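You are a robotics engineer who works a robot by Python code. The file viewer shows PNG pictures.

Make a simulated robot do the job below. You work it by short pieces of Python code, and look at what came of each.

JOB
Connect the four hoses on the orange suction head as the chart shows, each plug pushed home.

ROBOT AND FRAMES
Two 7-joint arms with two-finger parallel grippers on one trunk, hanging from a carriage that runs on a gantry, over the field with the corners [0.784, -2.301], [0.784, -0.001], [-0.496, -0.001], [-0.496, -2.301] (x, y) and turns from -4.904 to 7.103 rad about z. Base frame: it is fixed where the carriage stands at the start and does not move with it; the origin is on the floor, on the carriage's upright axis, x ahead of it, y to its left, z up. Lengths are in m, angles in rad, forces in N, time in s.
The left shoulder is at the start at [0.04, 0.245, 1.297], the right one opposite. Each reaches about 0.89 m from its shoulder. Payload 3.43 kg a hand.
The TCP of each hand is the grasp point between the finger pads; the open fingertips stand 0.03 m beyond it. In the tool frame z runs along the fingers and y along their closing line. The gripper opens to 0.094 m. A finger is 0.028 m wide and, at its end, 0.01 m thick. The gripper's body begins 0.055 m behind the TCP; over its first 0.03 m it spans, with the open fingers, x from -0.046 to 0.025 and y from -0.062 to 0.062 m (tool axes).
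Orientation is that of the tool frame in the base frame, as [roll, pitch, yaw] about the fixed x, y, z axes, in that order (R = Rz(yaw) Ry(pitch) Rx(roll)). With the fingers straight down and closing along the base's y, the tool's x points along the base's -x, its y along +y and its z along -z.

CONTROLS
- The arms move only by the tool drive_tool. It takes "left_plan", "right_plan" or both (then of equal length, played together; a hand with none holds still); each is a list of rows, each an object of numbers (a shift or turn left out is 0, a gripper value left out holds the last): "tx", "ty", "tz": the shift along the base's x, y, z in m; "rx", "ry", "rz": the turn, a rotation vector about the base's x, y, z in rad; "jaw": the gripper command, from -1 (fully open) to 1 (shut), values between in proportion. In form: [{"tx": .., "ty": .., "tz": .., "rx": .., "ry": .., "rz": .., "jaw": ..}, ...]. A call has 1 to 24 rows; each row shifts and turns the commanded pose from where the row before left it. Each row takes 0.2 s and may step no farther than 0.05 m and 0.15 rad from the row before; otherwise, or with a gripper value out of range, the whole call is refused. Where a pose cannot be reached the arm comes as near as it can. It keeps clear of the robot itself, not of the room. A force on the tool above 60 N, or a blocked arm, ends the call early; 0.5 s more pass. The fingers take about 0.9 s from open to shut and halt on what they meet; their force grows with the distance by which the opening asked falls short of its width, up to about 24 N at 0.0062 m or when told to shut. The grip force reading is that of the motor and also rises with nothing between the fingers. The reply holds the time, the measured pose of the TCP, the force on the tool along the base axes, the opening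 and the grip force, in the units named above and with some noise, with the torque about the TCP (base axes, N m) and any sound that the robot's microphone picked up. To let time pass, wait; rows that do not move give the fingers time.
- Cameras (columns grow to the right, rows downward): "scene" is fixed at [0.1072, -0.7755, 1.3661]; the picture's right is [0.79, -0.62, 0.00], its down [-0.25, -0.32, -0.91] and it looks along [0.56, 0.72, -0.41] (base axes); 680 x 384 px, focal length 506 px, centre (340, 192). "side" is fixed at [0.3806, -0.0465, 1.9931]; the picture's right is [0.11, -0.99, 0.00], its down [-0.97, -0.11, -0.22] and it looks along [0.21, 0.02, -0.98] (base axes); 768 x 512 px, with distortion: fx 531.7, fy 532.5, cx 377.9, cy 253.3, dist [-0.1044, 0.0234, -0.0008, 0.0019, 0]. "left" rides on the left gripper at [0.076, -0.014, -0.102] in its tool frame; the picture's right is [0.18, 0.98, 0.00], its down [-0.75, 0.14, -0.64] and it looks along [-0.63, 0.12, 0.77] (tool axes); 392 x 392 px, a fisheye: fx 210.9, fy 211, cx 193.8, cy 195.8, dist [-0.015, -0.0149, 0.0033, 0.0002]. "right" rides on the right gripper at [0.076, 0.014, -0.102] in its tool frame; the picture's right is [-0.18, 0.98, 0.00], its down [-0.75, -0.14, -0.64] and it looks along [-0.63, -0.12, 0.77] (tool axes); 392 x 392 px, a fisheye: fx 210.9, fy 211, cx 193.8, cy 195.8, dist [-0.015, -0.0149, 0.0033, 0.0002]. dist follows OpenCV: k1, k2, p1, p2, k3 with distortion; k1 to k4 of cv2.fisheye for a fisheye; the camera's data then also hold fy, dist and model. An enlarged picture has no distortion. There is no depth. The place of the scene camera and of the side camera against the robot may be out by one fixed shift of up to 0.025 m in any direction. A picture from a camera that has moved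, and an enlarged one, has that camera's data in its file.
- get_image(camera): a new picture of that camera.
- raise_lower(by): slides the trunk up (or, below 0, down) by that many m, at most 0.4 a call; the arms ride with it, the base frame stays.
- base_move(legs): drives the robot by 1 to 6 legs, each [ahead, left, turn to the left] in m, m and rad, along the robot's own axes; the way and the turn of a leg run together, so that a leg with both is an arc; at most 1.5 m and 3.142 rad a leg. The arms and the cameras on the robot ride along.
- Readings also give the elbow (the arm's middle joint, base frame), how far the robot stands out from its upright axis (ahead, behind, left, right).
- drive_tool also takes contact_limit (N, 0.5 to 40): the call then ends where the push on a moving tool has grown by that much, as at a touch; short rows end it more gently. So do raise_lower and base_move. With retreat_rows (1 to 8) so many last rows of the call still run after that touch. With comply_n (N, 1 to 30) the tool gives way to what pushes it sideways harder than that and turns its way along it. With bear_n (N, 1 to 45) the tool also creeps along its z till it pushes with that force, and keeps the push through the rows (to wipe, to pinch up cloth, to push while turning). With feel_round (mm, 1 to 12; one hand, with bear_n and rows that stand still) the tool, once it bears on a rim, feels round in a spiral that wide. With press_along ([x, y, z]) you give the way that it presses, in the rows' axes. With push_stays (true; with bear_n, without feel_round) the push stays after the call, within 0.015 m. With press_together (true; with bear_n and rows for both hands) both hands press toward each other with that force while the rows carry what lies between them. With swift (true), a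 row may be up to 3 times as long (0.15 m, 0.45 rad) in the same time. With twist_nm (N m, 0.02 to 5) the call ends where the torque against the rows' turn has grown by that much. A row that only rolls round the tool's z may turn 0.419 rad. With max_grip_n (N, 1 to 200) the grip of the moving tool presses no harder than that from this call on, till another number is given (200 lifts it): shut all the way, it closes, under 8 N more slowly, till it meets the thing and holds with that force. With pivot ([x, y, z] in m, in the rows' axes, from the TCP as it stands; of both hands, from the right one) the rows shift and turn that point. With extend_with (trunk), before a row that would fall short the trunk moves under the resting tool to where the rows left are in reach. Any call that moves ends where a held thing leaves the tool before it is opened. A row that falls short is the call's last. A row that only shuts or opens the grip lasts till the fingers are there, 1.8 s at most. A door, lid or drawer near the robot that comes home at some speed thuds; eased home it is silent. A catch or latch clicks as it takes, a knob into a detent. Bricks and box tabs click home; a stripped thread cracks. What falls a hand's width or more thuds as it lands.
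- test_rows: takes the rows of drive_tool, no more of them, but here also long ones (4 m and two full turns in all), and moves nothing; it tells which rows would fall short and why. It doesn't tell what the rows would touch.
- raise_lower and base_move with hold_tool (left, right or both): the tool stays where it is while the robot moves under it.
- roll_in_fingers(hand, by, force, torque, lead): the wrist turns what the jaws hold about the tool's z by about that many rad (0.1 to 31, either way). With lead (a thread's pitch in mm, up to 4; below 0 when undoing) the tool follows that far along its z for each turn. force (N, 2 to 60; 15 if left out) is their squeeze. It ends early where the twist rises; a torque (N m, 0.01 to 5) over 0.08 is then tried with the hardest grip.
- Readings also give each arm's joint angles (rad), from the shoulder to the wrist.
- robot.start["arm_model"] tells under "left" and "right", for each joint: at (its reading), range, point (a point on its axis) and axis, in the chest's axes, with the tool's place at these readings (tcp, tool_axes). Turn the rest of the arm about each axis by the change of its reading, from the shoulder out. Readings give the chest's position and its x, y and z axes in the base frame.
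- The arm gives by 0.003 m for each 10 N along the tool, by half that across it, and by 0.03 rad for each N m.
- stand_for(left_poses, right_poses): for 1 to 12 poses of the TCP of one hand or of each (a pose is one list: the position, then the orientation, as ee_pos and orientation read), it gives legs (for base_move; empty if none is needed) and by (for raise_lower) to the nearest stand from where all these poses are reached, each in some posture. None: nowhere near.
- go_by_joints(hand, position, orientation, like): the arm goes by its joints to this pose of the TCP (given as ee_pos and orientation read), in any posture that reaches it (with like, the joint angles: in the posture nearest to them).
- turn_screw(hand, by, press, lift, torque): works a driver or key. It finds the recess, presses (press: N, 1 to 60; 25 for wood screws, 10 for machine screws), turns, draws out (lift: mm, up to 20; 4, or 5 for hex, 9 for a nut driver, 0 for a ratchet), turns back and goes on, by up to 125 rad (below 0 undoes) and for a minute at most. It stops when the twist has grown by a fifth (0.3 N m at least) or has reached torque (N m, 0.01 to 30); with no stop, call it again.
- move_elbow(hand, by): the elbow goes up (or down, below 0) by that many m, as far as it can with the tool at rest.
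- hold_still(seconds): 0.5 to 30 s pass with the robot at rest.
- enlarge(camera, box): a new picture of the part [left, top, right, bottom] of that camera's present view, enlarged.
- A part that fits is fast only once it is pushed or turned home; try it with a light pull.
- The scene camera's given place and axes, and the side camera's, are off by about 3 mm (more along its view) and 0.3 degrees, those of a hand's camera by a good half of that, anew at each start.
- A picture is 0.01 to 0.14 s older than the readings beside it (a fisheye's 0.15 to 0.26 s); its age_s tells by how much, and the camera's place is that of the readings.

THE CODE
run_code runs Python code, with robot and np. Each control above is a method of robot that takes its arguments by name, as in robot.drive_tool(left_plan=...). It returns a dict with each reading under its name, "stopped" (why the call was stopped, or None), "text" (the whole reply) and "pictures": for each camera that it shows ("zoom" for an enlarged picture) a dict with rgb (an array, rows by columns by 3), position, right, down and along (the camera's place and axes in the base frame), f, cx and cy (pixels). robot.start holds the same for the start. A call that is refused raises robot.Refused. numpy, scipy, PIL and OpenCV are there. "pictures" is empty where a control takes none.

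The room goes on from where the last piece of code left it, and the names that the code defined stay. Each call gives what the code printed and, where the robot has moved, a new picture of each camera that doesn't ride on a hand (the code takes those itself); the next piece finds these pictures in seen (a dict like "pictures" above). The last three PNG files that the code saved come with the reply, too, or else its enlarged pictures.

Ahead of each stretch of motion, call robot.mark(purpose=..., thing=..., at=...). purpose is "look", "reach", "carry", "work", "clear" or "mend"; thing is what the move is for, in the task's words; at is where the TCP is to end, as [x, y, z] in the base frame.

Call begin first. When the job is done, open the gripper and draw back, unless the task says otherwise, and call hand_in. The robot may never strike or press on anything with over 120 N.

Request:
begin()

```text
The code runs in /workdir/runs/start0.
time: 0.0
left_ee_pos: [0.5753, 0.0685, 1.2081]
left_orientation: [-3.139, 0.0, -3.141]
left_ft_force: [-0.2, -0.4, 1.1]
left_ft_torque: [-0.04, 0.02, -0.01]
left_width: 0.0939
left_grip_force: 0.0
left_joint angles: [2.126, 0.077, -2.04, 1.122, -1.459, 0.675, 2.52]
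left_elbow: [0.3365, 0.2424, 1.4645]
right_ee_pos: [0.4405, -0.3041, 1.2326]
right_orientation: [-3.141, 0.002, -3.141]
right_ft_force: [-0.7, 0.3, -0.7]
right_ft_torque: [0.01, -0.05, 0.02]
right_width: 0.0938
right_grip_force: 0.0
right_joint angles: [-0.414, 2.473, 0.595, 1.955, -1.187, 0.723, 2.562]
right_elbow: [0.1772, -0.4434, 1.5406]
trunk travel left (down, up): [-0.45, 0.331]
robot x, y, heading: [0.0011, -0.0026, 0.0]
stands out: [0.63, 0.094, 0.327, 0.526]
chest position: [-0.0005, -0.0019, 1.2979]
chest axes: [[1.0, 0.0, 0.0], [0.0, 1.0, 0.0], [0.0, 0.0, 1.0]]
at 0 s; pictures: scene, side
```

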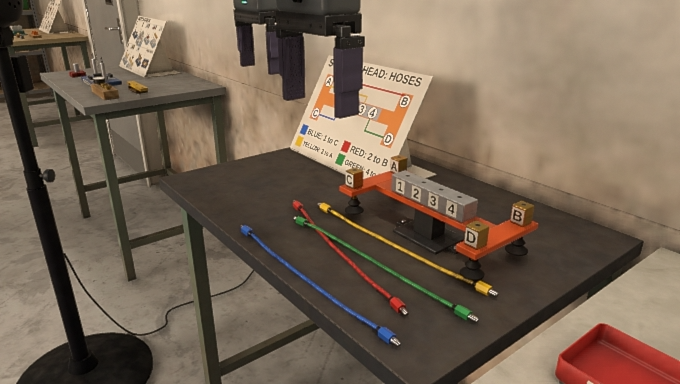

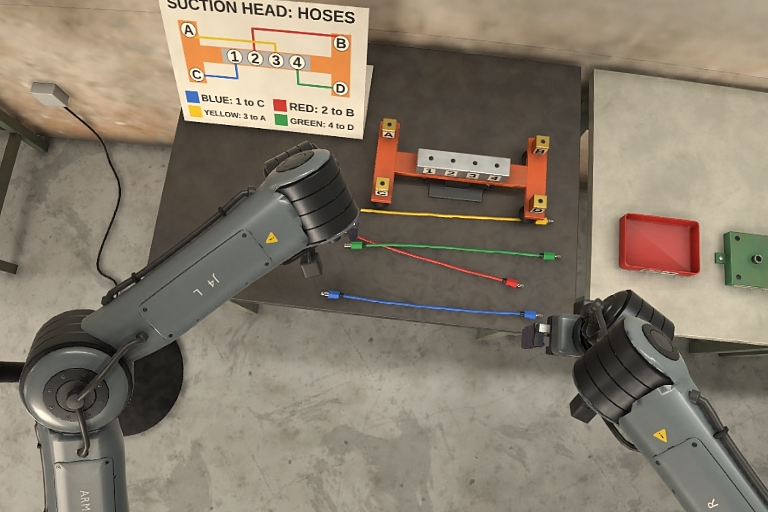

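```python
import numpy as np, cv2
from PIL import Image
print(robot.start.keys())
print(robot.start['arm_model'])
for k,v in robot.start['pictures'].items():
    print(k,{a:(b if a!='rgb' else b.shape) for a,b in v.items()})
def save(p,name):
    Image.fromarray(p['rgb'].astype(np.uint8)).save(name)
r=robot.enlarge(camera='side',box=[150,0,390,150]); z1=r['pictures']['zoom']; save(z1,'a.png'); print({a:(b if a!='rgb' else b.shape) for a,b in z1.items()}); print(r['text'])
r=robot.enlarge(camera='side',box=[360,100,570,240]); z2=r['pictures']['zoom']; save(z2,'b.png')
r=robot.enlarge(camera='scene',box=[320,140,560,290]); z3=r['pictures']['zoom']; save(z3,'c.png')
```

```text
dict_keys(['stopped', 'text', 'time', 'left_ee_pos', 'left_orientation', 'left_ft_force', 'left_ft_torque', 'left_width', 'left_grip_force', 'left_joint angles', 'left_elbow', 'right_ee_pos', 'right_orientation', 'right_ft_force', 'right_ft_torque', 'right_width', 'right_grip_force', 'right_joint angles', 'right_elbow', 'trunk travel left (down, up)', 'robot x, y, heading', 'stands out', 'chest position', 'chest axes', 'pictures', 'arm_model'])
{'left': {'at': [2.12599, 0.07645, -2.04099, 1.12172, -1.45979, 0.67527, 2.51973], 'range': [[-1.15192, 2.96706], [-0.40143, 2.56563], [-2.56563, 2.56563], [0.03491, 2.51327], [-1.46608, 1.46608], [-2.00713, 2.00713], [-3.00197, 3.00197]], 'point': [[0.04, 0.1732, 0.0], [0.04, 0.2462, 0.0], [0.1261, 0.2539, 0.0534], [0.3364, 0.2443, 0.1672], [0.536, 0.0412, 0.1623], [0.5757, 0.0697, 0.1013], [0.5757, 0.0697, 0.0463]], 'axis': [[0.0, -1.0, 0.0], [-0.5271, 0.0, 0.8498], [-0.8473, -0.0764, -0.5255], [0.4405, 0.4517, -0.7758], [-0.6345, -0.4547, -0.625], [-0.5825, 0.8129, -0.0001], [0.0, 0.0001, 1.0]], 'slides': [False, False, False, False, False, False, False],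 'tcp': [0.5757, 0.0697, -0.0887], 'tool_axes': [[-1.0, 0.0, 0.0], [0.0, 1.0, -0.0001], [0.0, -0.0001, -1.0]]}, 'right': {'at': [-0.41329, 2.47278, 0.59516, 1.95407, -1.18595, 0.72204, 2.56302], 'range': [[-1.15192, 2.96706], [-0.40143, 2.56563], [-2.56563, 2.56563], [0.03491, 2.51327], [-1.46608, 1.46608], [-2.00713, 2.00713], [-3.00197, 3.00197]], 'point': [[0.04, -0.1732, 0.0], [0.04, -0.2462, 0.0], [0.072, -0.3092, 0.0731], [0.1748, -0.4425, 0.243], [0.3968, -0.2742, 0.1839], [0.4401, -0.3025, 0.1253], [0.4401, -0.3026, 0.0703]], 'axis': [[0.0, -1.0, 0.0], [-0.9158, 0.0, 0.4016], [0.3151, -0.62, 0.7185], [-0.3072, 0.6497, 0.6953], [0.628, -0.4106, 0.6611], [0.5474, 0.8369, -0.0003], [0.0, -0.0003, -1.0]], 'slides': [False, False, False, False, False, False, False], 'tcp': [0.4401, -0.3026, -0.0647], 'tool_axes': [[-1.0, 0.0006, 0.0], [0.0006, 1.0, -0.0003], [0.0, -0.0003, -1.0]]}}
scene {'position': array([ 0.1072, -0.7755,  1.3661]), 'right': array([ 0.7866, -0.6174,  0.    ]), 'down': array([-0.2502, -0.3188, -0.9142]), 'along': array([ 0.5645,  0.7191, -0.4052]), 'f': 505.9, 'cx': 340.0, 'cy': 192.0, 'age_s': 0.057, 'rgb': (384, 680, 3)}
right {'position': array([ 0.3629, -0.2882,  1.3346]), 'right': array([ 0.1859,  0.9826, -0.001 ]), 'down': array([ 0.7536, -0.1419,  0.6419]), 'along': array([ 0.6306, -0.1201, -0.7667]), 'f': 210.9, 'cx': 193.8, 'cy': 195.8, 'fy': 211.0, 'dist': array([-0.015 , -0.0149,  0.0033,  0.0002]), 'model': 'fisheye', 'age_s': 0.202, 'rgb': (392, 392, 3)}
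left {'position': array([0.4991, 0.0544, 1.3132]), 'right': array([-0.1842,  0.9829, -0.0016]), 'down': array([0.7533, 0.1422, 0.6421]), 'along': array([ 0.6313,  0.1171, -0.7666]), 'f': 210.9, 'cx': 193.8, 'cy': 195.8, 'fy': 211.0, 'dist': array([-0.015 , -0.0149,  0.0033,  0.0002]), 'model': 'fisheye', 'age_s': 0.192, 'rgb': (392, 392, 3)}
side {'position': array([ 0.3806, -0.0465,  1.9931]), 'right': array([ 0.1143, -0.9934,  0.    ]), 'down': array([-0.9701, -0.1116, -0.2153]), 'along': array([ 0.2139,  0.0246, -0.9765]), 'f': 531.7, 'cx': 377.9, 'cy': 253.3, 'fy': 532.5, 'dist': array([-0.1044,  0.0234, -0.0008,  0.0019,  0.    ]), 'model': 'radial', 'age_s': 0.105, 'rgb': (512, 768, 3)}
{'position': array([ 0.3806, -0.0465,  1.9931]), 'right': array([ 0.1143, -0.9934,  0.    ]), 'down': array([-0.9701, -0.1116, -0.2153]), 'along': array([ 0.2139,  0.0246, -0.9765]), 'f': 1628.4, 'cx': 730.8, 'cy': 818.8, 'age_s': 0.105, 'rgb': (512, 768, 3)}
3.06 times; it has an f, cx and cy of its own
at 0 s; pictures: a.png, b.png, c.png
```

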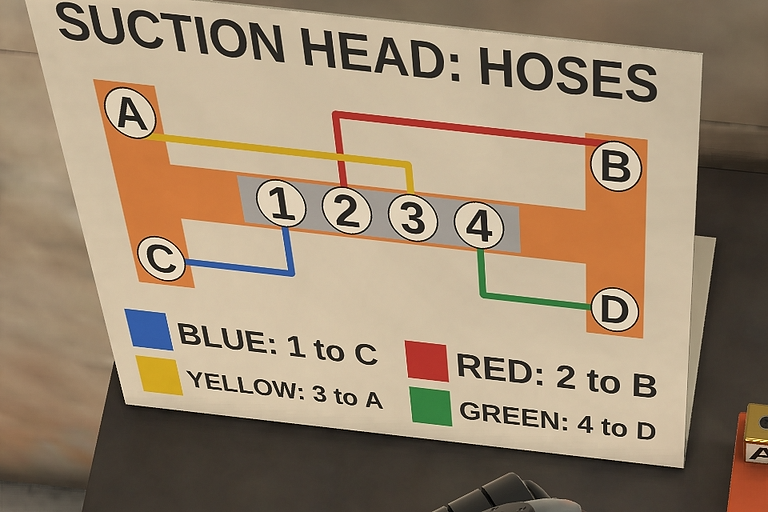

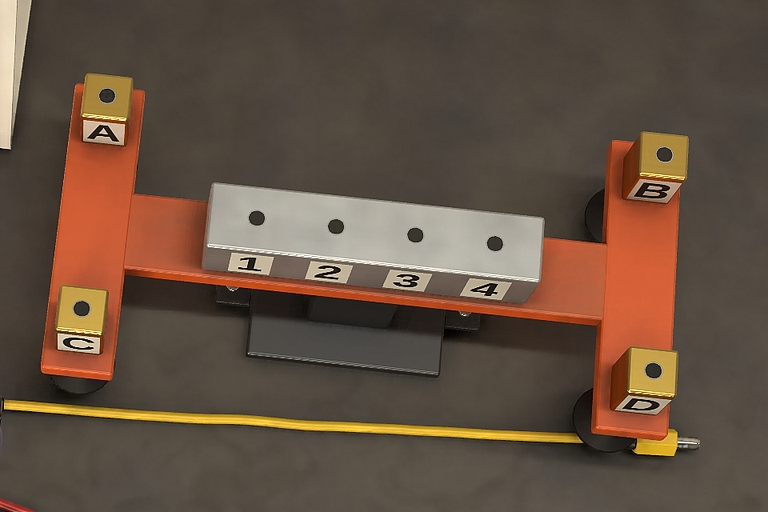

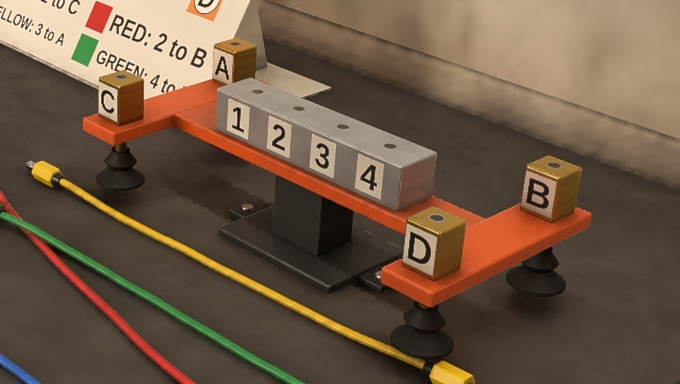

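```python
r=robot.enlarge(camera='scene',box=[370,270,510,350]); z4=r['pictures']['zoom']; save(z4,'a.png')
r=robot.enlarge(camera='scene',box=[225,175,365,255]); z5=r['pictures']['zoom']; save(z5,'b.png')
r=robot.enlarge(camera='side',box=[300,190,580,340]); z6=r['pictures']['zoom']; save(z6,'c.png')
```

```text
at 0 s; pictures: a.png, b.png, c.png
```

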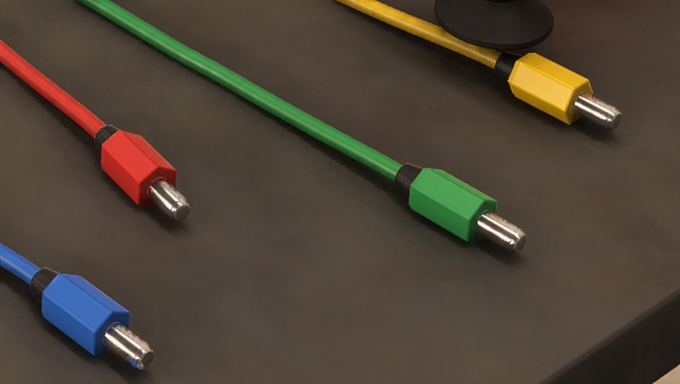

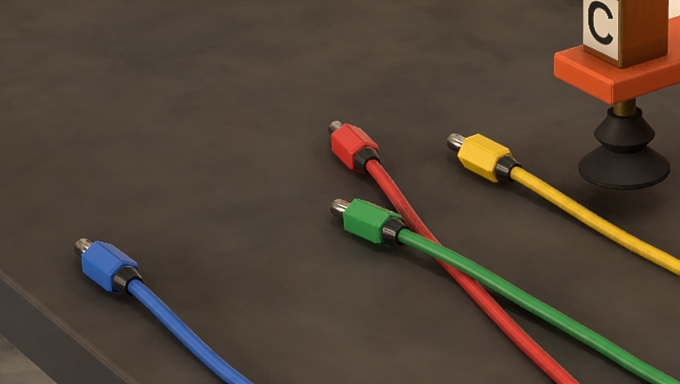

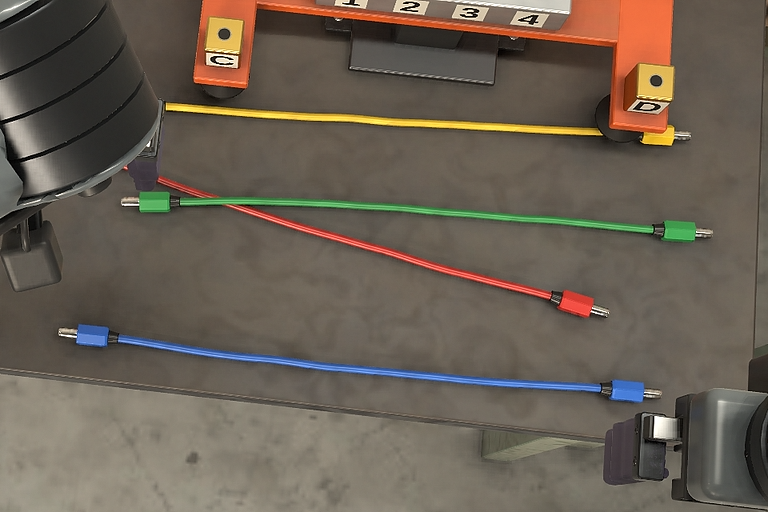

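```python
pl=robot.get_image(camera='left')['pictures']['left']; pr=robot.get_image(camera='right')['pictures']['right']
Image.fromarray(np.hstack([pl['rgb'],pr['rgb']]).astype(np.uint8)).resize((1568,784),Image.LANCZOS).save('a.png')
```

```text
at 0 s; pictures: a.png
```

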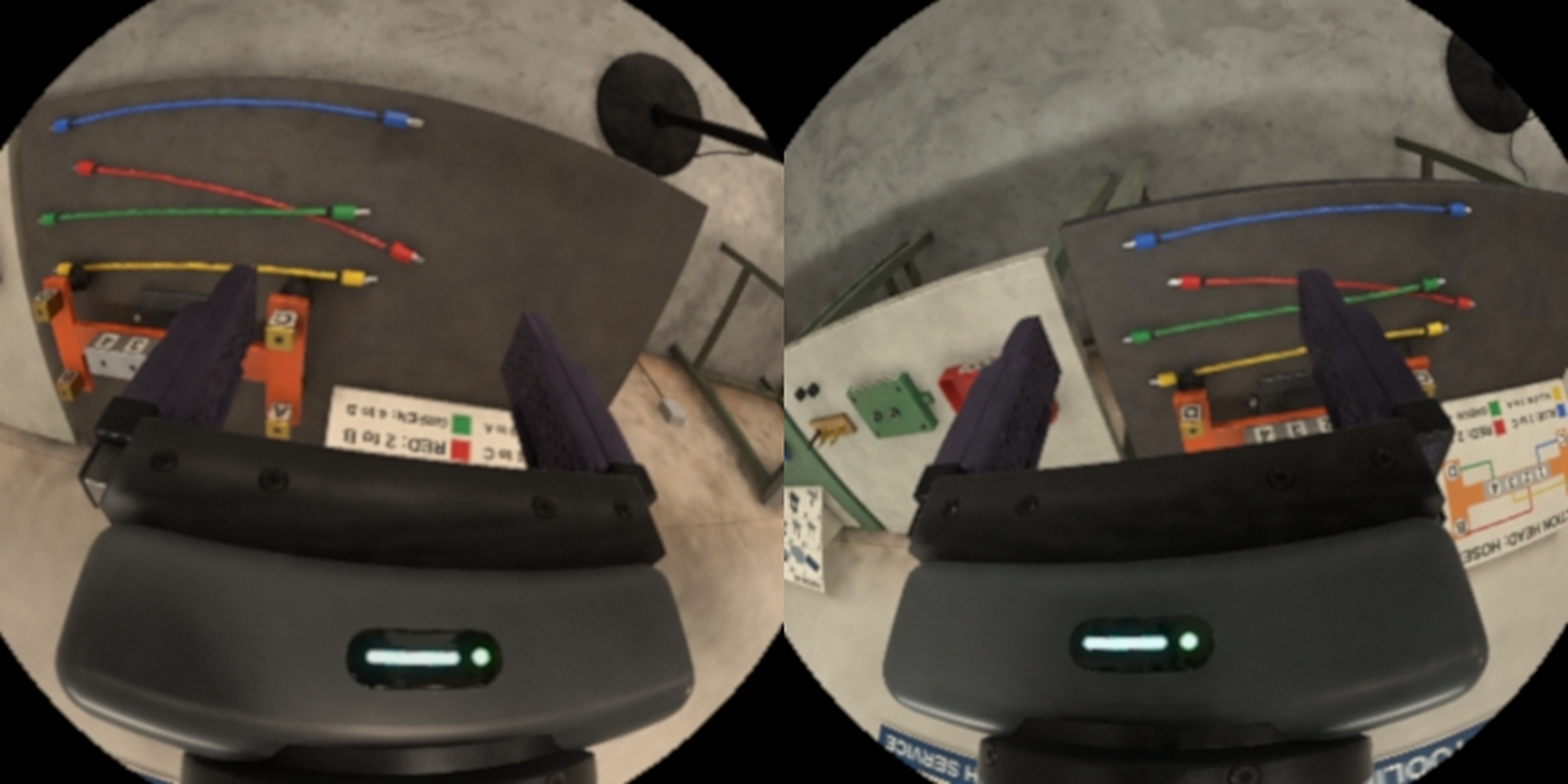

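```python
from scipy.spatial.transform import Rotation as Rot
from scipy.optimize import least_squares
def ray(p,u,v):
    f=p['f']; fy=p.get('fy',f); K=np.array([[f,0,p['cx']],[0,fy,p['cy']],[0,0,1.]])
    m=p.get('model')
    if m=='fisheye':
        x,y=cv2.fisheye.undistortPoints(np.array([[[u,v]]],float),K,np.array(p['dist'],float))[0,0]
    elif m=='radial':
        x,y=cv2.undistortPoints(np.array([[[u,v]]],float),K,np.array(p['dist'],float))[0,0]
    else:
        x,y=(u-p['cx'])/f,(v-p['cy'])/fy
    d=x*np.array(p['right'])+y*np.array(p['down'])+np.array(p['along'])
    return np.array(p['position'],float),d/np.linalg.norm(d)
def proj(p,X):
    X=np.array(X,float)-p['position']; c=np.array([X@p['right'],X@p['down'],X@p['along']])
    f=p['f']; fy=p.get('fy',f); K=np.array([[f,0,p['cx']],[0,fy,p['cy']],[0,0,1.]])
    m=p.get('model')
    if m=='fisheye':
        return cv2.fisheye.projectPoints(c.reshape(1,1,3),np.zeros(3),np.zeros(3),K,np.array(p['dist'],float))[0][0,0]
    if m=='radial':
        return cv2.projectPoints(c.reshape(1,1,3),np.zeros(3),np.zeros(3),K,np.array(p['dist'],float))[0][0,0]
    return np.array([f*c[0]/c[2]+p['cx'],fy*c[1]/c[2]+p['cy']])
def tri(*obs):
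    A=np.zeros((3,3));b=np.zeros(3);rs=[]
    for p,u,v in obs:
        o,d=ray(p,u,v);M=np.eye(3)-np.outer(d,d);A+=M;b+=M@o;rs.append((o,M))
    X=np.linalg.solve(A,b)
    return X,[float(np.linalg.norm(M@(X-o))) for o,M in rs]
def onz(p,u,v,z):
    o,d=ray(p,u,v);return o+d*(z-o[2])/d[2]
np.set_printoptions(precision=4,suppress=True)
S_side={'A':(107,96),'C':(82,309),'1':(256.5,218),'2':(336,226.5),'3':(415,235),'4':(494.5,243.5),'B':(664,154.5),'D':(653.5,370.5)}
S_scn={'A':(236,43),'C':(121,77),'1':(257,91.5),'2':(299,108.5),'3':(343,126.5),'4':(390,146),'B':(554,164.5),'D':(436,218)}
for k in S_side: print(k,*tri((z2,*S_side[k]),(z3,*S_scn[k])))
hl1=robot.enlarge(camera='left',box=[0,120,180,240])['pictures']['zoom'];save(hl1,'a.png')
hl2=robot.enlarge(camera='left',box=[140,40,240,150])['pictures']['zoom'];save(hl2,'b.png')
hr1=robot.enlarge(camera='right',box=[150,100,260,230])['pictures']['zoom'];save(hr1,'c.png')
print({a:(b if a!='rgb' else b.shape) for a,b in hl1.items()})
```

```text
A [ 0.8773 -0.0128  0.9766] [0.000938827971440874, 0.0009388279714406423]
C [ 0.7465 -0.0128  0.9763] [0.0014652307662274642, 0.001465230766227598]
1 [ 0.8118 -0.105   0.9766] [0.0016732971079416188, 0.0016732971079414516]
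2 [ 0.8119 -0.1504  0.9768] [0.0015298817944372222, 0.0015298817944371045]
3 [ 0.8118 -0.1953  0.977 ] [0.0015260111507384648, 0.0015260111507381848]
4 [ 0.8117 -0.2403  0.9771] [0.0016279927861240883, 0.001627992786124272]
B [ 0.8766 -0.3328  0.9778] [0.0016655993048889804, 0.0016655993048891756]
D [ 0.7461 -0.3329  0.9777] [0.0020263071577840412, 0.002026307157783954]
{'position': array([0.4991, 0.0544, 1.3132]), 'right': array([-0.1842,  0.9829, -0.0016]), 'down': array([0.7533, 0.1422, 0.6421]), 'along': array([ 0.6313,  0.1171, -0.7666]), 'f': 273.8, 'cx': 409.8, 'cy': 232.0, 'age_s': 0.192, 'rgb': (392, 392, 3)}
at 0 s; pictures: a.png, b.png, c.png
```

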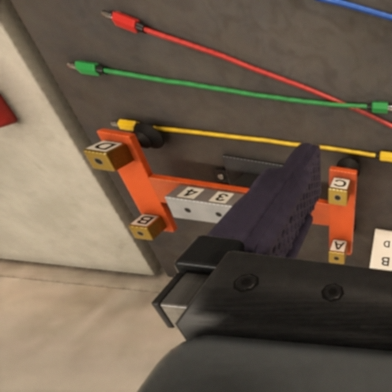

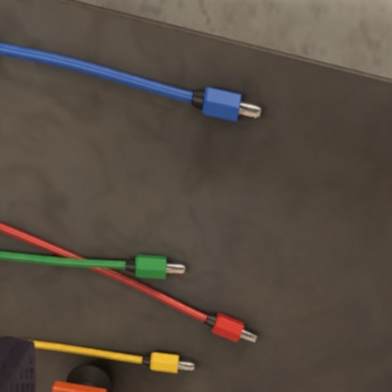

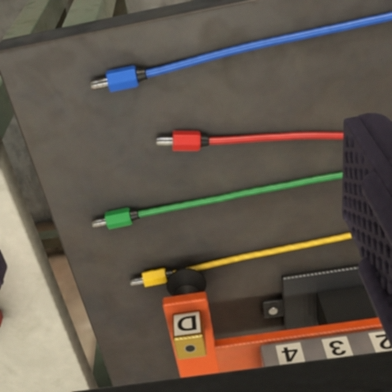

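```python
from PIL import ImageDraw
def cam_now(cam):
    return robot.get_image(camera=cam)['pictures'][cam]
def zoom_at(cam,X,half,p=None):
    if p is None: p=cam_now(cam)
    u,v=proj(p,X); H,W=p['rgb'].shape[:2]
    hw=half*W/H
    u=min(max(u,hw),W-hw); v=min(max(v,half),H-half)
    return robot.enlarge(camera=cam,box=[float(u-hw),float(v-half),float(u+hw),float(v+half)])['pictures']['zoom']
def montage(ps,name,cols=3,scale=1,marks=None,crop=None):
    ims=[]
    for i,p in enumerate(ps):
        im=Image.fromarray(p['rgb'].astype(np.uint8))
        if scale!=1: im=im.resize((int(im.width*scale),int(im.height*scale)),Image.BICUBIC)
        d=ImageDraw.Draw(im)
        if marks is not None:
            for X in marks:
                if (np.array(X)-p['position'])@p['along']<=0: continue
                u,v=proj(p,X); u=(u+.5)*scale-.5; v=(v+.5)*scale-.5
                d.line([u-5,v,u+5,v],fill=(255,0,255)); d.line([u,v-5,u,v+5],fill=(255,0,255))
        d.text((3,3),str(i),fill=(255,255,255))
        ims.append(im)
    w=max(i.width for i in ims);h=max(i.height for i in ims)
    rows=(len(ims)+cols-1)//cols
    M=Image.new('RGB',(w*min(cols,len(ims)),h*rows))
    for i,im in enumerate(ims): M.paste(im,((i%cols)*w,(i//cols)*h))
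    M.save(name)
S0={k:tri((z2,*S_side[k]),(z3,*S_scn[k]))[0] for k in S_side}
cal=[zoom_at('left',S0[k],24,pl) for k in 'CADB4']+[zoom_at('right',S0['D'],24,pr)]
montage(cal,'a.png',marks=list(S0.values()))
for c in cal: print(c['f'],c['cx'],c['cy'],c['along'])
```

```text
1462.3 604.4 344.3 [ 0.6313  0.1171 -0.7666]
1462.3 609.5 10.9 [ 0.6313  0.1171 -0.7666]
650.8 939.0 359.3 [ 0.6313  0.1171 -0.7666]
775.9 1001.6 168.1 [ 0.6313  0.1171 -0.7666]
941.7 998.8 250.7 [ 0.6313  0.1171 -0.7666]
1462.3 116.0 5.8 [ 0.6306 -0.1201 -0.7667]
at 0 s; pictures: a.png
```

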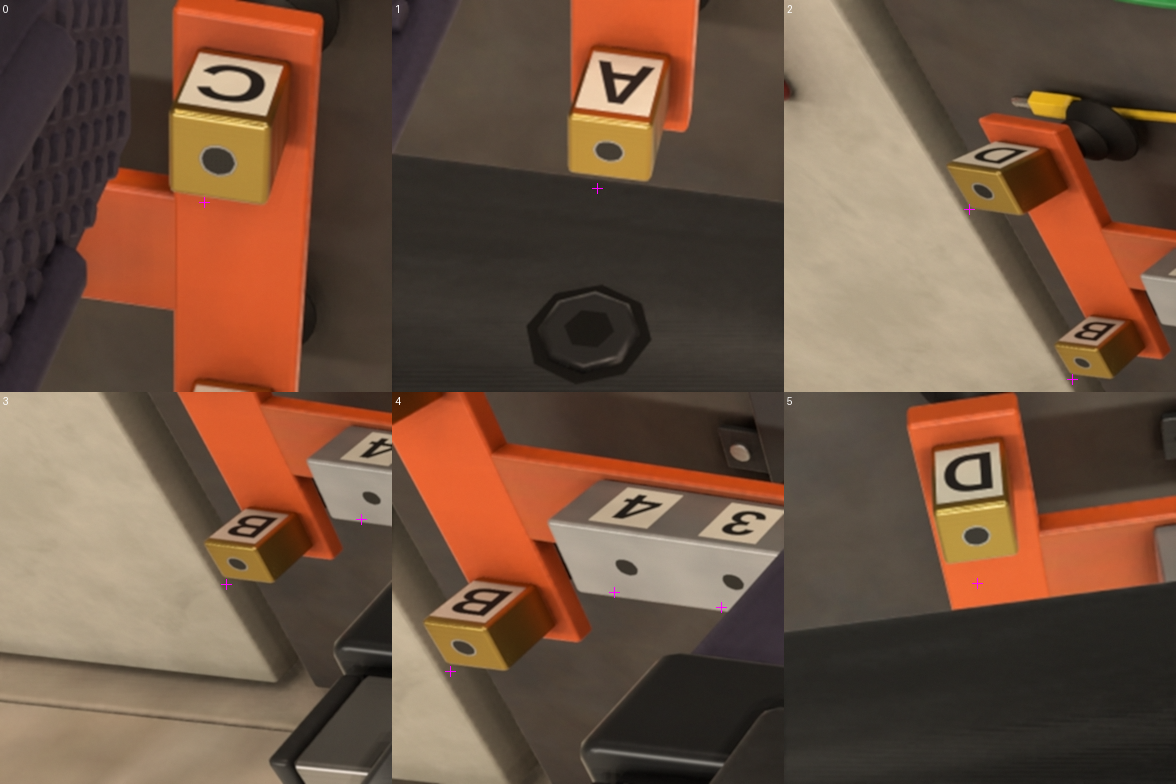

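```python
S_hand=[('left','C',cal[0],218,160),('left','A',cal[1],608.5-392,151.5),('left','D',cal[2],983-784,190.5),('left','B',cal[3],237,564-392),('left','4',cal[4],626.5-392,567-392),('left','3',cal[4],732.5-392,582-392),('right','D',cal[5],975.5-784,536-392)]
print('D',tri((cal[2],199,190.5),(cal[5],191.5,144)))
# plug centres (approx)
Pc={'bR':((z6,628,391),(z4,86,314)),'rR':((z6,575,304),(z4,138,168)),'gR':((z6,679,231),(z4,452,205)),'yR':((z6,658,136),(z4,549,88)),
    'bL':((z6,92,335),(z5,109,266)),'gL':((z6,154,202),(z5,369,220))}
P0={k:tri(*v)[0] for k,v in Pc.items()}
for k,v in Pc.items(): print(k,*tri(*v))
zt=np.mean([v[2] for v in P0.values()])
P0['rL']=onz(z5,355,146,zt);P0['yL']=onz(z5,485,157,zt)
print(P0)
off=tri((cal[2],199,190.5),(cal[5],191.5,144))[0]-S0['D'];print(off)
keys=['bL','gL','rL','yL','bR','rR','gR','yR']
ZL={k:zoom_at('left',P0[k]+off,24,pl) for k in keys}
ZR={k:zoom_at('right',P0[k]+off,24,pr) for k in keys}
montage([ZL[k] for k in keys],'a.png',cols=4,marks=[P0[k]+off for k in keys])
montage([ZR[k] for k in keys],'b.png',cols=4,marks=[P0[k]+off for k in keys])
```

```text
D (array([ 0.7385, -0.3322,  0.9644]), [0.0019263760769786529, 0.001926376076978573])
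bR [ 0.5287 -0.3532  0.8743] [0.0018396653860758734, 0.0018396653860757574]
rR [ 0.593  -0.3088  0.873 ] [0.0012743832706040062, 0.0012743832706040715]
gR [ 0.6604 -0.3867  0.8732] [0.0021759855272688784, 0.002175985527268805]
yR [ 0.7369 -0.3661  0.8748] [0.001747772537287286, 0.0017477725372874585]
bL [0.5253 0.0655 0.8722] [0.001144298249436984, 0.0011442982494371135]
gL [0.6365 0.0306 0.8734] [0.0016347505356391918, 0.001634750535639259]
{'bR': array([ 0.5287, -0.3532,  0.8743]), 'rR': array([ 0.593 , -0.3088,  0.873 ]), 'gR': array([ 0.6604, -0.3867,  0.8732]), 'yR': array([ 0.7369, -0.3661,  0.8748]), 'bL': array([0.5253, 0.0655, 0.8722]), 'gL': array([0.6365, 0.0306, 0.8734]), 'rL': array([0.6724, 0.0983, 0.8735]), 'yL': array([0.7136, 0.0507, 0.8735])}
[-0.0075  0.0008 -0.0133]
at 0 s; pictures: a.png, b.png
```

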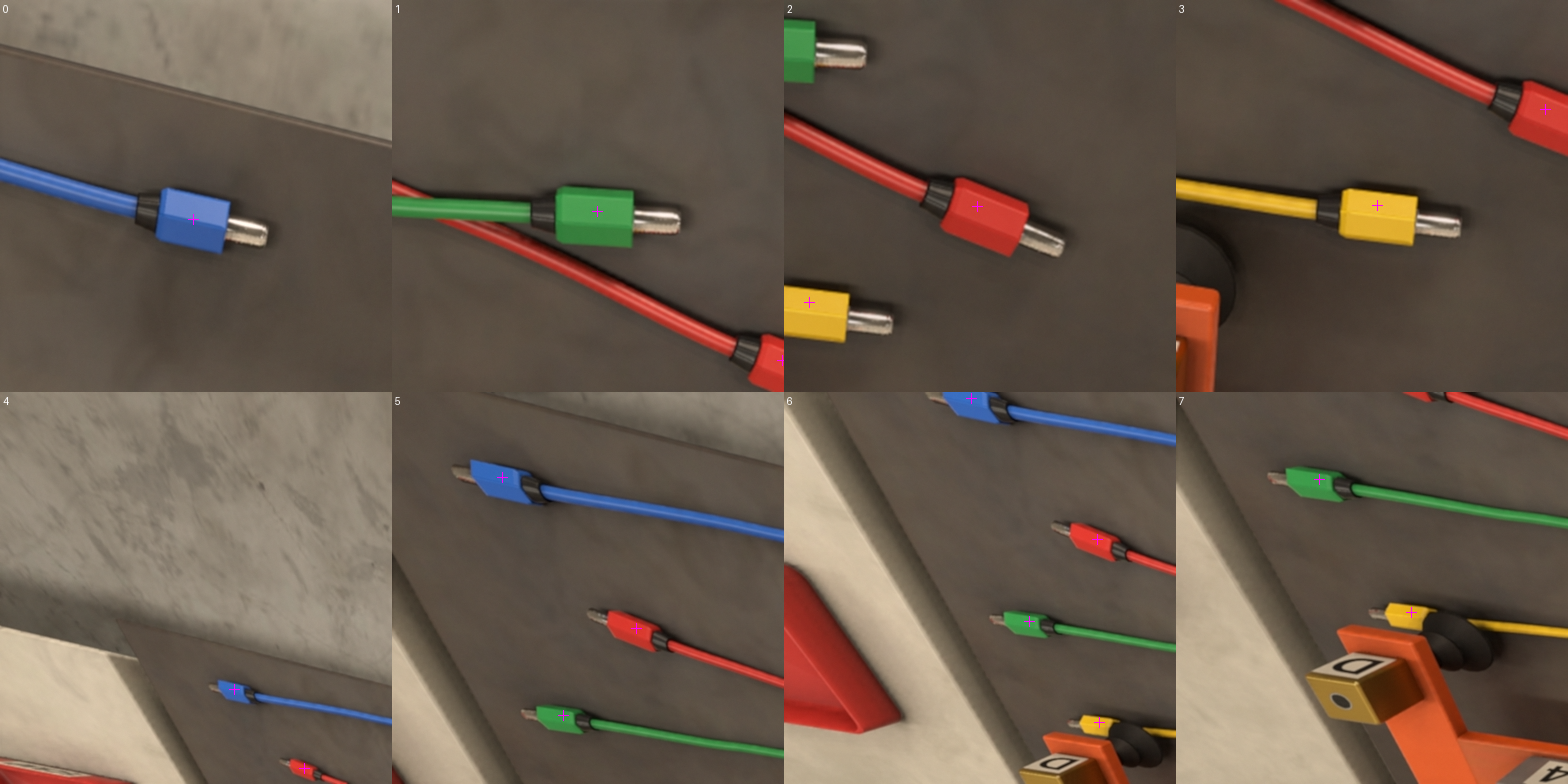

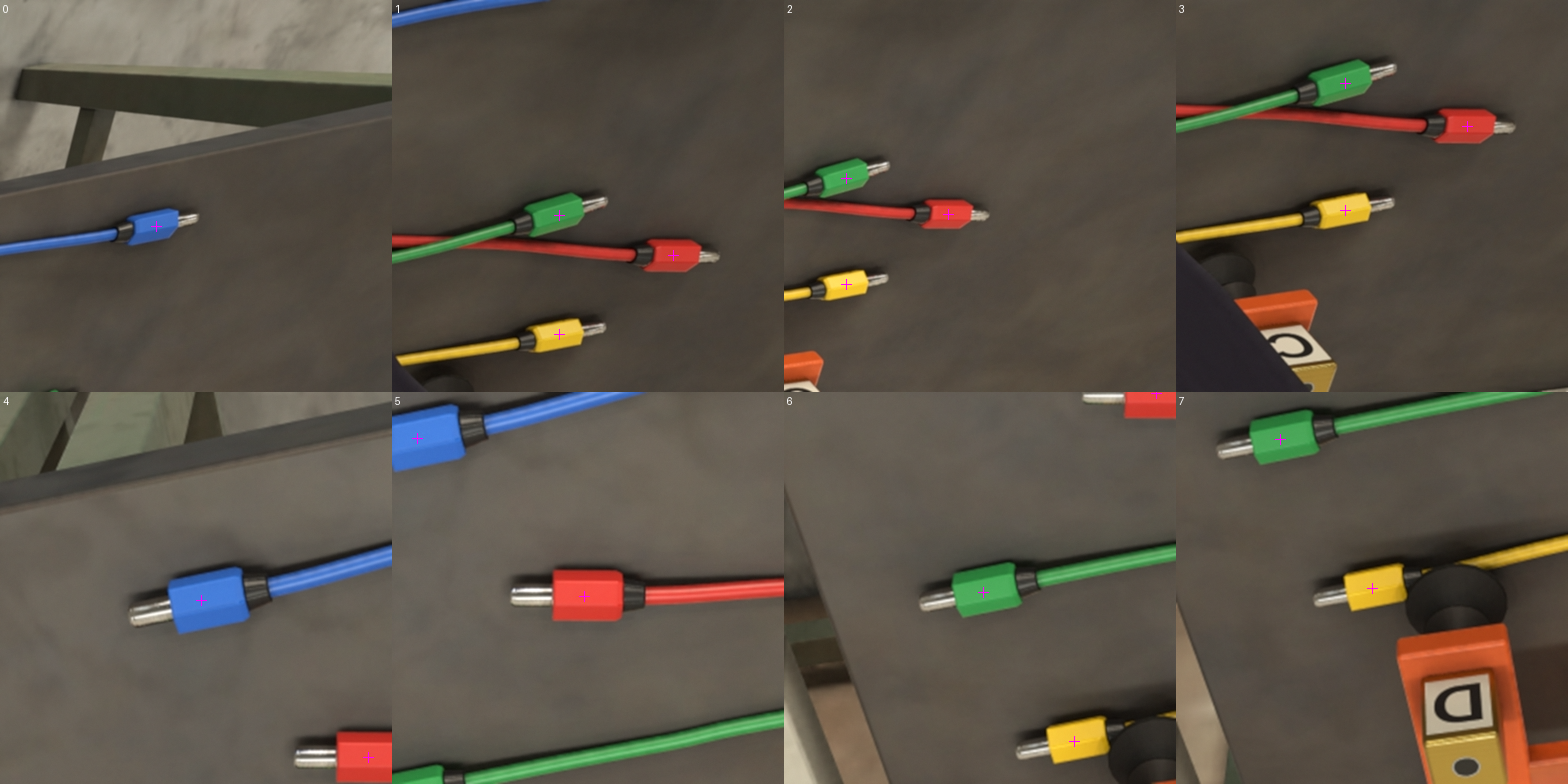

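```python
r=robot.get_image(camera='left');print(r.keys(), r['text'])
for i in range(3):
    p=cam_now('left');print(p['position'],p['along'],p['right'])
from scipy import ndimage as ndi
def cmask(rgb,c):
    hsv=cv2.cvtColor(rgb.astype(np.uint8),cv2.COLOR_RGB2HSV).astype(int);h,s,v=hsv[...,0],hsv[...,1],hsv[...,2]
    if c=='b': return (h>100)&(h<122)&(s>90)&(v>75)
    if c=='g': return (h>52)&(h<85)&(s>90)&(v>55)
    if c=='y': return (h>17)&(h<32)&(s>130)&(v>115)
    if c=='r': return ((h<6)|(h>172))&(s>140)&(v>85)
def plug_blob(p,X,c,rad=0.0045):
    u,v=proj(p,X); dist=(X-p['position'])@p['along']; k=max(1,int(rad*p['f']/dist))
    m=cmask(p['rgb'],c); m=ndi.binary_fill_holes(m)
    mo=cv2.morphologyEx(m.astype(np.uint8),cv2.MORPH_OPEN,cv2.getStructuringElement(cv2.MORPH_ELLIPSE,(2*k+1,2*k+1)))
    lab,n=ndi.label(mo)
    if n==0: return None
    cs=np.array(ndi.center_of_mass(mo,lab,range(1,n+1)))[:,::-1]
    i=np.argmin(np.linalg.norm(cs-[u,v],axis=1))
    mm=ndi.binary_dilation(lab==i+1,iterations=max(2,k//2))&m
    c_=np.array(ndi.center_of_mass(mm))[::-1]
    return c_,mm
pside=cam_now('side');pscn=cam_now('scene')
ZS={k:zoom_at('side',P0[k],42,pside) for k in keys}
ZC={k:zoom_at('scene',P0[k],32,pscn) for k in keys}
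OBS=[]
for k in keys:
    for cam,Z,o in (('left',ZL,off),('right',ZR,off),('side',ZS,0),('scene',ZC,0)):
        if cam=='side' and k in('rL','yL','yR'): continue
        if cam=='left' and k in ('yR',): continue
        c,mm=plug_blob(Z[k],P0[k]+o,k[0])
        OBS.append((cam,k,Z[k],c[0],c[1]));print(cam,k,c,proj(Z[k],P0[k]+o),mm.sum())
for k in S_side: OBS+= [('side',k,z2,*S_side[k]),('scene',k,z3,*S_scn[k])]
OBS+=S_hand
```

```text
dict_keys(['stopped', 'text', 'taken', 'pictures']) taken
[0.4991 0.0544 1.3132] [ 0.6313  0.1171 -0.7666] [-0.1842  0.9829 -0.0016]
[0.4991 0.0544 1.3132] [ 0.6313  0.1171 -0.7666] [-0.1842  0.9829 -0.0016]
[0.4991 0.0544 1.3132] [ 0.6313  0.1171 -0.7666] [-0.1842  0.9829 -0.0016]
left bL [192.0315 219.796 ] [193.3977 219.0396] 3780
right bL [154.0076 225.1277] [156.032  226.2979] 1323
side bL [388.5669 251.8936] [386.3544 253.9817] 3186
scene bL [327.7889 189.0043] [340.0934 191.9277] 2117
left gL [201.8975 215.9323] [205.2567 211.5007] 4460
right gL [163.4251 212.6034] [167.2955 215.085 ] 1649
side gL [387.8986 252.0041] [384.818  256.0263] 3157
scene gL [330.1403 193.7983] [339.8491 192.1977] 2102
left rL [201.1779 216.8125] [193.6831 206.2291] 4481
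right rL [164.6442 212.7986] [164.459  214.0724] 1172
scene rL [331.2528 187.9559] [340.0477 191.9384] 1610
left yL [201.9015 216.4392] [201.6824 205.4888] 3736
right yL [168.0124 210.1464] [169.6971 210.1922] 1448
scene yL [334.2043 188.9039] [339.9458 191.8921] 2134
left bR [233.0852 298.9252] [234.6498 297.398 ] 481
right bR [207.7967 207.785 ] [201.3708 208.3784] 4167
side bR [381.1728 248.6198] [379.1246 252.9041] 3143
scene bR [321.9307 187.1654] [339.8722 191.7927] 5786
left rR [238.907  236.9858] [244.4443 236.2598] 1269
right rR [195.57   202.6868] [192.9623 204.3191] 3551
side rR [384.123  250.3592] [379.4496 253.8071] 3227
scene rR [328.1209 186.9215] [339.8021 191.7804] 4790
left gR [240.0748 230.6948] [245.1213 229.0023] 829
right gR [201.6941 197.033 ] [199.217 200.255] 2880
side gR [384.058  251.5396] [378.732  255.3444] 3071
scene gR [324.6024 190.0808] [340.0307 191.8685] 5360
right yR [198.6174 195.1927] [196.2518 196.6877] 2185
scene yR [329.6025 189.107 ] [339.8959 191.9122] 5056
at 0 s; pictures: 054_zoom.png, 055_zoom.png, 056_zoom.png
```

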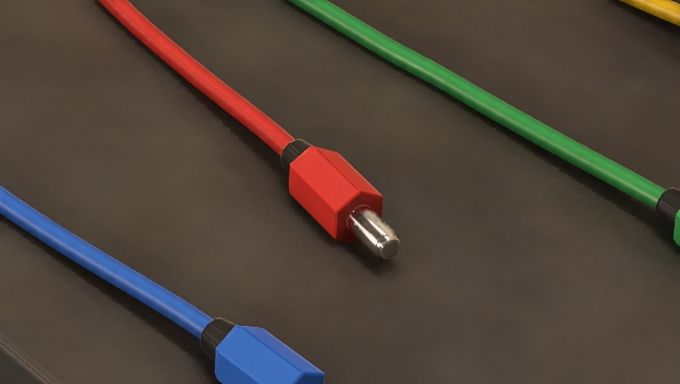

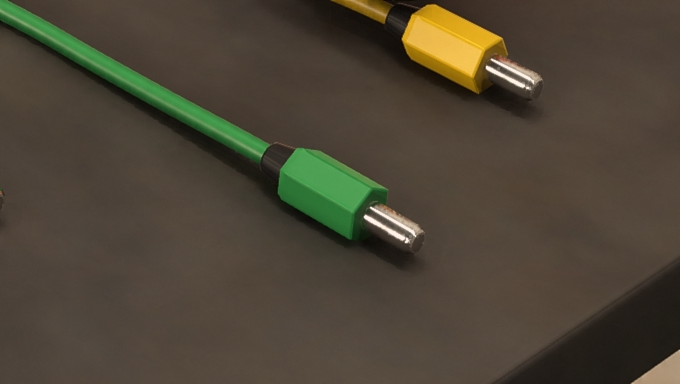

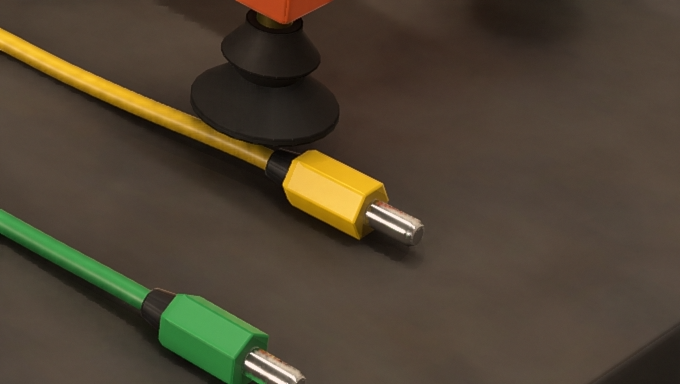

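```python
def corr(p,d):
    q=dict(p);R=Rot.from_rotvec(d[3:6]).as_matrix()
    q['position']=np.array(p['position'])+d[:3]
    for a in('right','down','along'): q[a]=R@np.array(p[a])
    return q
names=keys+list('AC1234BD');cams=['left','right','side','scene']
def unpack(x):
    sh=x[:3];D={c:x[3+6*i:9+6*i].copy() for i,c in enumerate(cams)}
    pts={n:x[27+3*i:30+3*i] for i,n in enumerate(names)}
    return sh,D,pts
def res(x):
    sh,D,pts=unpack(x);r=list(sh/0.015)
    for c in cams:
        s=(0.0012,0.002) if c in('left','right') else (0.0025,0.004)
        r+=list(D[c][:3]/s[0])+list(D[c][3:]/s[1])
    for cam,k,p,u,v in OBS:
        d=D[cam].copy()
        if cam in('side','scene'): d[:3]+=sh
        r+=list((proj(corr(p,d),pts[k])-[u,v])/(1.5 if k in keys else 0.8))
    zs=np.array([pts[k][2] for k in 'AC1234BD']);r+=list((zs-zs.mean())/0.0002)
    zs=np.array([pts[k][2] for k in keys]);r+=list((zs-zs.mean())/0.001)
    return np.array(r)
x0=np.concatenate([off,np.zeros(24)]+[(P0[n] if n in P0 else S0[n])+off for n in names])
sol=least_squares(res,x0,loss='soft_l1',x_scale=0.001)
sh,D,PT=unpack(sol.x);print(sh,D)
for n in names: print(n,PT[n])
print(sol.cost,np.round(res(sol.x)[27:],1))
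cov=np.linalg.inv(sol.jac.T@sol.jac);print(np.sqrt(np.diag(cov))[27:33])
```

```text
[-0.0028  0.001  -0.0162] {'left': array([ 0.0002, -0.0001, -0.0016,  0.0041,  0.0022, -0.0007]), 'right': array([-0.0002,  0.0001,  0.002 ,  0.004 , -0.0003, -0.    ]), 'side': array([-0.0021, -0.0004,  0.001 ,  0.0028,  0.0029, -0.0011]), 'scene': array([ 0.0019,  0.0004, -0.0014,  0.0035, -0.0005,  0.0027])}
bL [0.5171 0.0677 0.8616]
gL [0.6286 0.0326 0.8613]
rL [0.6657 0.1032 0.8618]
yL [0.707  0.0537 0.8621]
bR [ 0.5212 -0.3486  0.8625]
rR [ 0.5849 -0.3055  0.8622]
gR [ 0.6515 -0.3829  0.8619]
yR [ 0.729  -0.3621  0.8628]
A [ 0.8696 -0.0103  0.9634]
C [ 0.7387 -0.0104  0.9633]
1 [ 0.804  -0.1029  0.9634]
2 [ 0.804  -0.1482  0.9634]
3 [ 0.8039 -0.1931  0.9634]
4 [ 0.8038 -0.2379  0.9634]
B [ 0.8684 -0.3302  0.9635]
D [ 0.7386 -0.3303  0.9634]
19.17067535695614 [ 0.4  0.1  0.4  0.1  0.4  0.7  0.5 -0.2  0.8 -0.2  0.2  0.4  0.4  1.1
  1.2 -0.7 -0.2 -0.1  0.6  0.4  0.   0.2  0.2 -0.3  0.1  0.1  0.3 -0.
  0.1 -0.2 -0.4 -0.3 -0.7 -0.1  0.3 -0.   0.3  0.6 -0.8  0.5  0.   0.
 -0.8  0.1  0.3 -0.3 -0.3  0.1 -1.1  1.1  0.9 -0.4  0.4 -0.2  0.2  0.2
 -0.1 -1.7 -1.3  0.1 -0.4  0.3 -1.6 -0.4  0.2 -0.1 -0.3 -0.3  0.4 -0.3
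 -0.7 -0.1  0.7 -0.3 -0.5  0.1  0.3 -0.2 -0.5  0.1 -0.  -0.3  0.3  0.8
 -0.5  0.   0.2  0.6 -0.5  0.5 -0.3 -0.4 -0.5  0.7  0.4 -0.6 -0.   0.1
  0.2 -0.1  0.1 -0.3  0.  -0.4 -0.1 -0.1  0.1 -0.   0.5  0.1 -0.4 -0.8
 -0.2  0.1  0.4  0.2 -0.1  0.8]
[0.0013 0.0016 0.0031 0.0016 0.0015 0.0032]
at 0 s; pictures: none, as the robot has not moved
```

```python
def fix(cam,p):
    d=D[cam].copy()
    if cam in('side','scene'): d[:3]+=sh
    return corr(p,d)
def projn(p,X):
    X=np.atleast_2d(X)-p['position'];z=X@p['along']
    return np.stack([p['f']*(X@p['right'])/z+p['cx'],p['f']*(X@p['down'])/z+p['cy']],1)
def frame(yaw,pit,roll):
    a=np.array([np.cos(yaw)*np.cos(pit),np.sin(yaw)*np.cos(pit),np.sin(pit)]);s=np.array([-np.sin(yaw),np.cos(yaw),0]);u=np.cross(a,s)
    return a,np.cos(roll)*s+np.sin(roll)*u,-np.sin(roll)*s+np.cos(roll)*u
def hexpts(c,a,s,u,L,Rr):
    an=np.arange(6)*np.pi/3
    ring=Rr*(np.outer(np.cos(an),u)+np.outer(np.sin(an),s))   # roll 0: a corner on top
    return np.vstack([c+a*L/2+ring,c-a*L/2+ring])
angs=np.arange(48)*2*np.pi/48;DIRS=np.stack([np.cos(angs),np.sin(angs)],1)
def support(mm):
    ys,xs=np.nonzero(mm);P=np.stack([xs,ys],1).astype(float)
    return (P@DIRS.T).max(0)+0.2
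SUP={}
for cam,k,p,u,v in OBS:
    if k in keys:
        c,mm=plug_blob(p,P0[k]+(off if cam in('left','right') else 0),k[0]);SUP.setdefault(k,[]).append((cam,fix(cam,p),support(mm)))
PLUG={}
for k in keys:
    best=None
    for r0 in (0,0.26,0.52,0.78):
        def f(x):
            a,s,u=frame(*x[3:6]);H=hexpts(x[:3],a,s,u,x[6],x[7])
            return np.concatenate([((projn(p,H)@DIRS.T).max(0)-sp) for cam,p,sp in SUP[k]])
        y0=(np.pi/2 if k[1]=='L' else -np.pi/2)-(0.3 if k[0]=='r' else 0)
        s_=least_squares(f,np.r_[PT[k],y0,0,r0,0.024,0.01],x_scale=[.001]*3+[.05]*3+[.001]*2,loss='soft_l1')
        if best is None or s_.cost<best.cost: best=s_
    x=best.x;PLUG[k]=x;print(k,x[:3],np.degrees(x[3:6]).round(1),x[6:],round(best.cost,1))
def drawplug(p,x,scale=2):
    im=Image.fromarray(p['rgb'].astype(np.uint8)).resize((p['rgb'].shape[1]*scale,p['rgb'].shape[0]*scale),Image.BICUBIC);d=ImageDraw.Draw(im)
    a,s,u=frame(*x[3:6]);H=(projn(p,hexpts(x[:3],a,s,u,x[6],x[7]))+.5)*scale-.5
    for i in range(6):
        for m,n in((i,(i+1)%6),(6+i,6+(i+1)%6),(i,i+6)): d.line([*H[m],*H[n]],fill=(255,255,255))
    for l in (0.01,0.015,0.02):
        q=(projn(p,x[:3]+a*(x[6]/2+l))[0]+.5)*scale-.5;d.ellipse([q[0]-2,q[1]-2,q[0]+2,q[1]+2],fill=(255,0,255))
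    c=(projn(p,x[:3])[0]+.5)*scale
    return im.crop((int(c[0]-196),int(c[1]-196),int(c[0]+196),int(c[1]+196)))
M=Image.new('RGB',(392*4,392*2))
for i,(k,cam,Z) in enumerate([('bR','scene',ZC),('rR','scene',ZC),('gR','scene',ZC),('yR','scene',ZC),('bR','right',ZR),('gR','side',ZS),('gL','left',ZL),('yL','left',ZL)]):
    M.paste(drawplug(fix(cam,Z[k]),PLUG[k]),((i%4)*392,(i//4)*392))
M.save('a.png')
```

```text
bL [0.5174 0.0678 0.861 ] [ 84.1 -17.   43.3] [0.0226 0.008 ] 229.6
gL [0.6292 0.0326 0.8604] [ 92.3 -12.1  17.7] [0.0229 0.0079] 237.1
rL [0.6661 0.103  0.8612] [ 65.3 -21.4  25.6] [0.0221 0.0089] 135.2
yL [0.7075 0.0538 0.8615] [ 79.3 -17.3  25.5] [0.0216 0.0085] 126.3
bR [ 0.5215 -0.3485  0.8623] [-83.2 -18.4  10.3] [0.0194 0.009 ] 261.8
rR [ 0.5853 -0.3055  0.8613] [-112.2   21.9   24.1] [0.0208 0.0093] 242.5
gR [ 0.652  -0.3828  0.8613] [-82.4  -9.1  -3. ] [0.021  0.0083] 191.8
yR [ 0.7295 -0.3625  0.8624] [-85.9   0.1  23.9] [0.0219 0.008 ] 56.9
at 0 s; pictures: a.png
```

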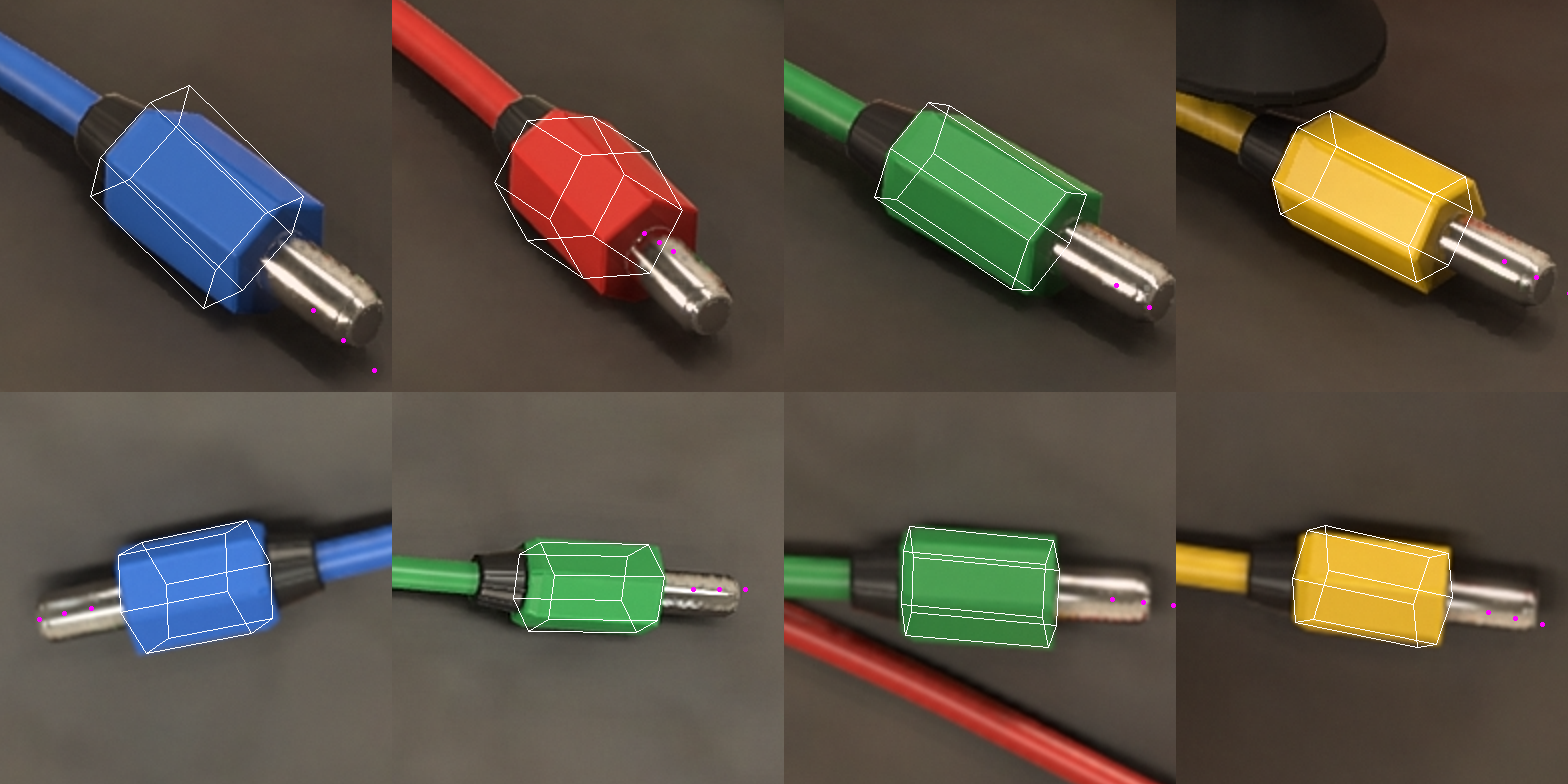

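```python
def plug_mask(p,X,c):
    r=plug_blob(p,X,c)
    m=ndi.binary_fill_holes(cmask(p['rgb'],c))
    m=cv2.morphologyEx(m.astype(np.uint8),cv2.MORPH_OPEN,np.ones((2,2) if r[1].sum()<1500 else (3,3),np.uint8)) if r[1].sum()>=1500 else m
    lab,n=ndi.label(m)
    l=np.bincount(lab[r[1]&(lab>0)]).argmax()
    return lab==l
SUP={};vis=[]
for cam,k,p,u,v in OBS:
    if k in keys:
        mm=plug_mask(p,P0[k]+(off if cam in('left','right') else 0),k[0])
        _,m0=plug_blob(p,P0[k]+(off if cam in('left','right') else 0),k[0])
        if mm.sum()>1.3*m0.sum() or mm.sum()<1200: print('skip',cam,k,mm.sum(),m0.sum());continue
        SUP.setdefault(k,[]).append((cam,fix(cam,p),support(mm)))
def hexpts(c,a,s,u,L,Rr,ch=0.002,cr=0.8):
    an=np.arange(6)*np.pi/3
    ring=Rr*(np.outer(np.cos(an),u)+np.outer(np.sin(an),s))
    return np.vstack([c+a*L/2+ring,c-a*(L/2-ch)+ring,c-a*L/2+ring*cr])
def f(x):
    r=[]
    for i,k in enumerate(keys):
        y=x[4+6*i:10+6*i];a,s,u=frame(*y[3:6]);H=hexpts(y[:3],a,s,u,*x[:4])
        r+=[((projn(p,H)@DIRS.T).max(0)-sp) for cam,p,sp in SUP[k]]
    return np.concatenate(r)
for r0 in (0.0,0.5):
    x0=np.r_[0.024,0.0095,0.002,0.8,np.concatenate([np.r_[PT[k],(np.pi/2 if k[1]=='L' else -np.pi/2)-(0.3 if k[0]=='r' else 0),0,r0] for k in keys])]
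    s_=least_squares(f,x0,x_scale=[.001]*3+[.1]+([.001]*3+[.05]*3)*8,loss='soft_l1')
    print(s_.cost,s_.x[:4])
    if r0==0 or s_.cost<best.cost: best=s_
GEO=best.x[:4]
for i,k in enumerate(keys):
    x=np.r_[best.x[4+6*i:10+6*i],GEO[:2]];PLUG[k]=x;print(k,x[:3],np.degrees(x[3:6]).round(1),len(SUP[k]))
M=Image.new('RGB',(392*4,392*2))
for i,(k,cam,Z) in enumerate([('bR','scene',ZC),('rR','scene',ZC),('gR','scene',ZC),('yR','scene',ZC),('bR','right',ZR),('gR','side',ZS),('gL','left',ZL),('yL','left',ZL)]):
    M.paste(drawplug(fix(cam,Z[k]),PLUG[k]),((i%4)*392,(i//4)*392))
M.save('a.png')
```

```text
skip left bR 493 481
skip left gR 864 829
1152.4970277817129 [0.0233 0.0084 0.0014 0.83  ]
1165.9207408692791 [0.0234 0.0083 0.0014 0.8346]
bL [0.5177 0.0672 0.8599] [ 89.2 -10.8  -2. ] 4
gL [0.6295 0.0321 0.8603] [ 93.5 -12.8  14.2] 4
rL [0.6669 0.1025 0.8595] [73.6 -9.6  4.4] 3
yL [0.7085 0.0534 0.86  ] [86.1 -8.6 27.1] 3
bR [ 0.5219 -0.3484  0.861 ] [-90.5   3.6   2.9] 3
rR [ 0.5857 -0.3052  0.8604] [-102.9    3.9   -0.5] 4
gR [ 0.6526 -0.3826  0.8605] [-88.    1.2   0.4] 3
yR [ 0.7302 -0.3622  0.8616] [-87.5   1.1  29.7] 2
at 0 s; pictures: a.png
```

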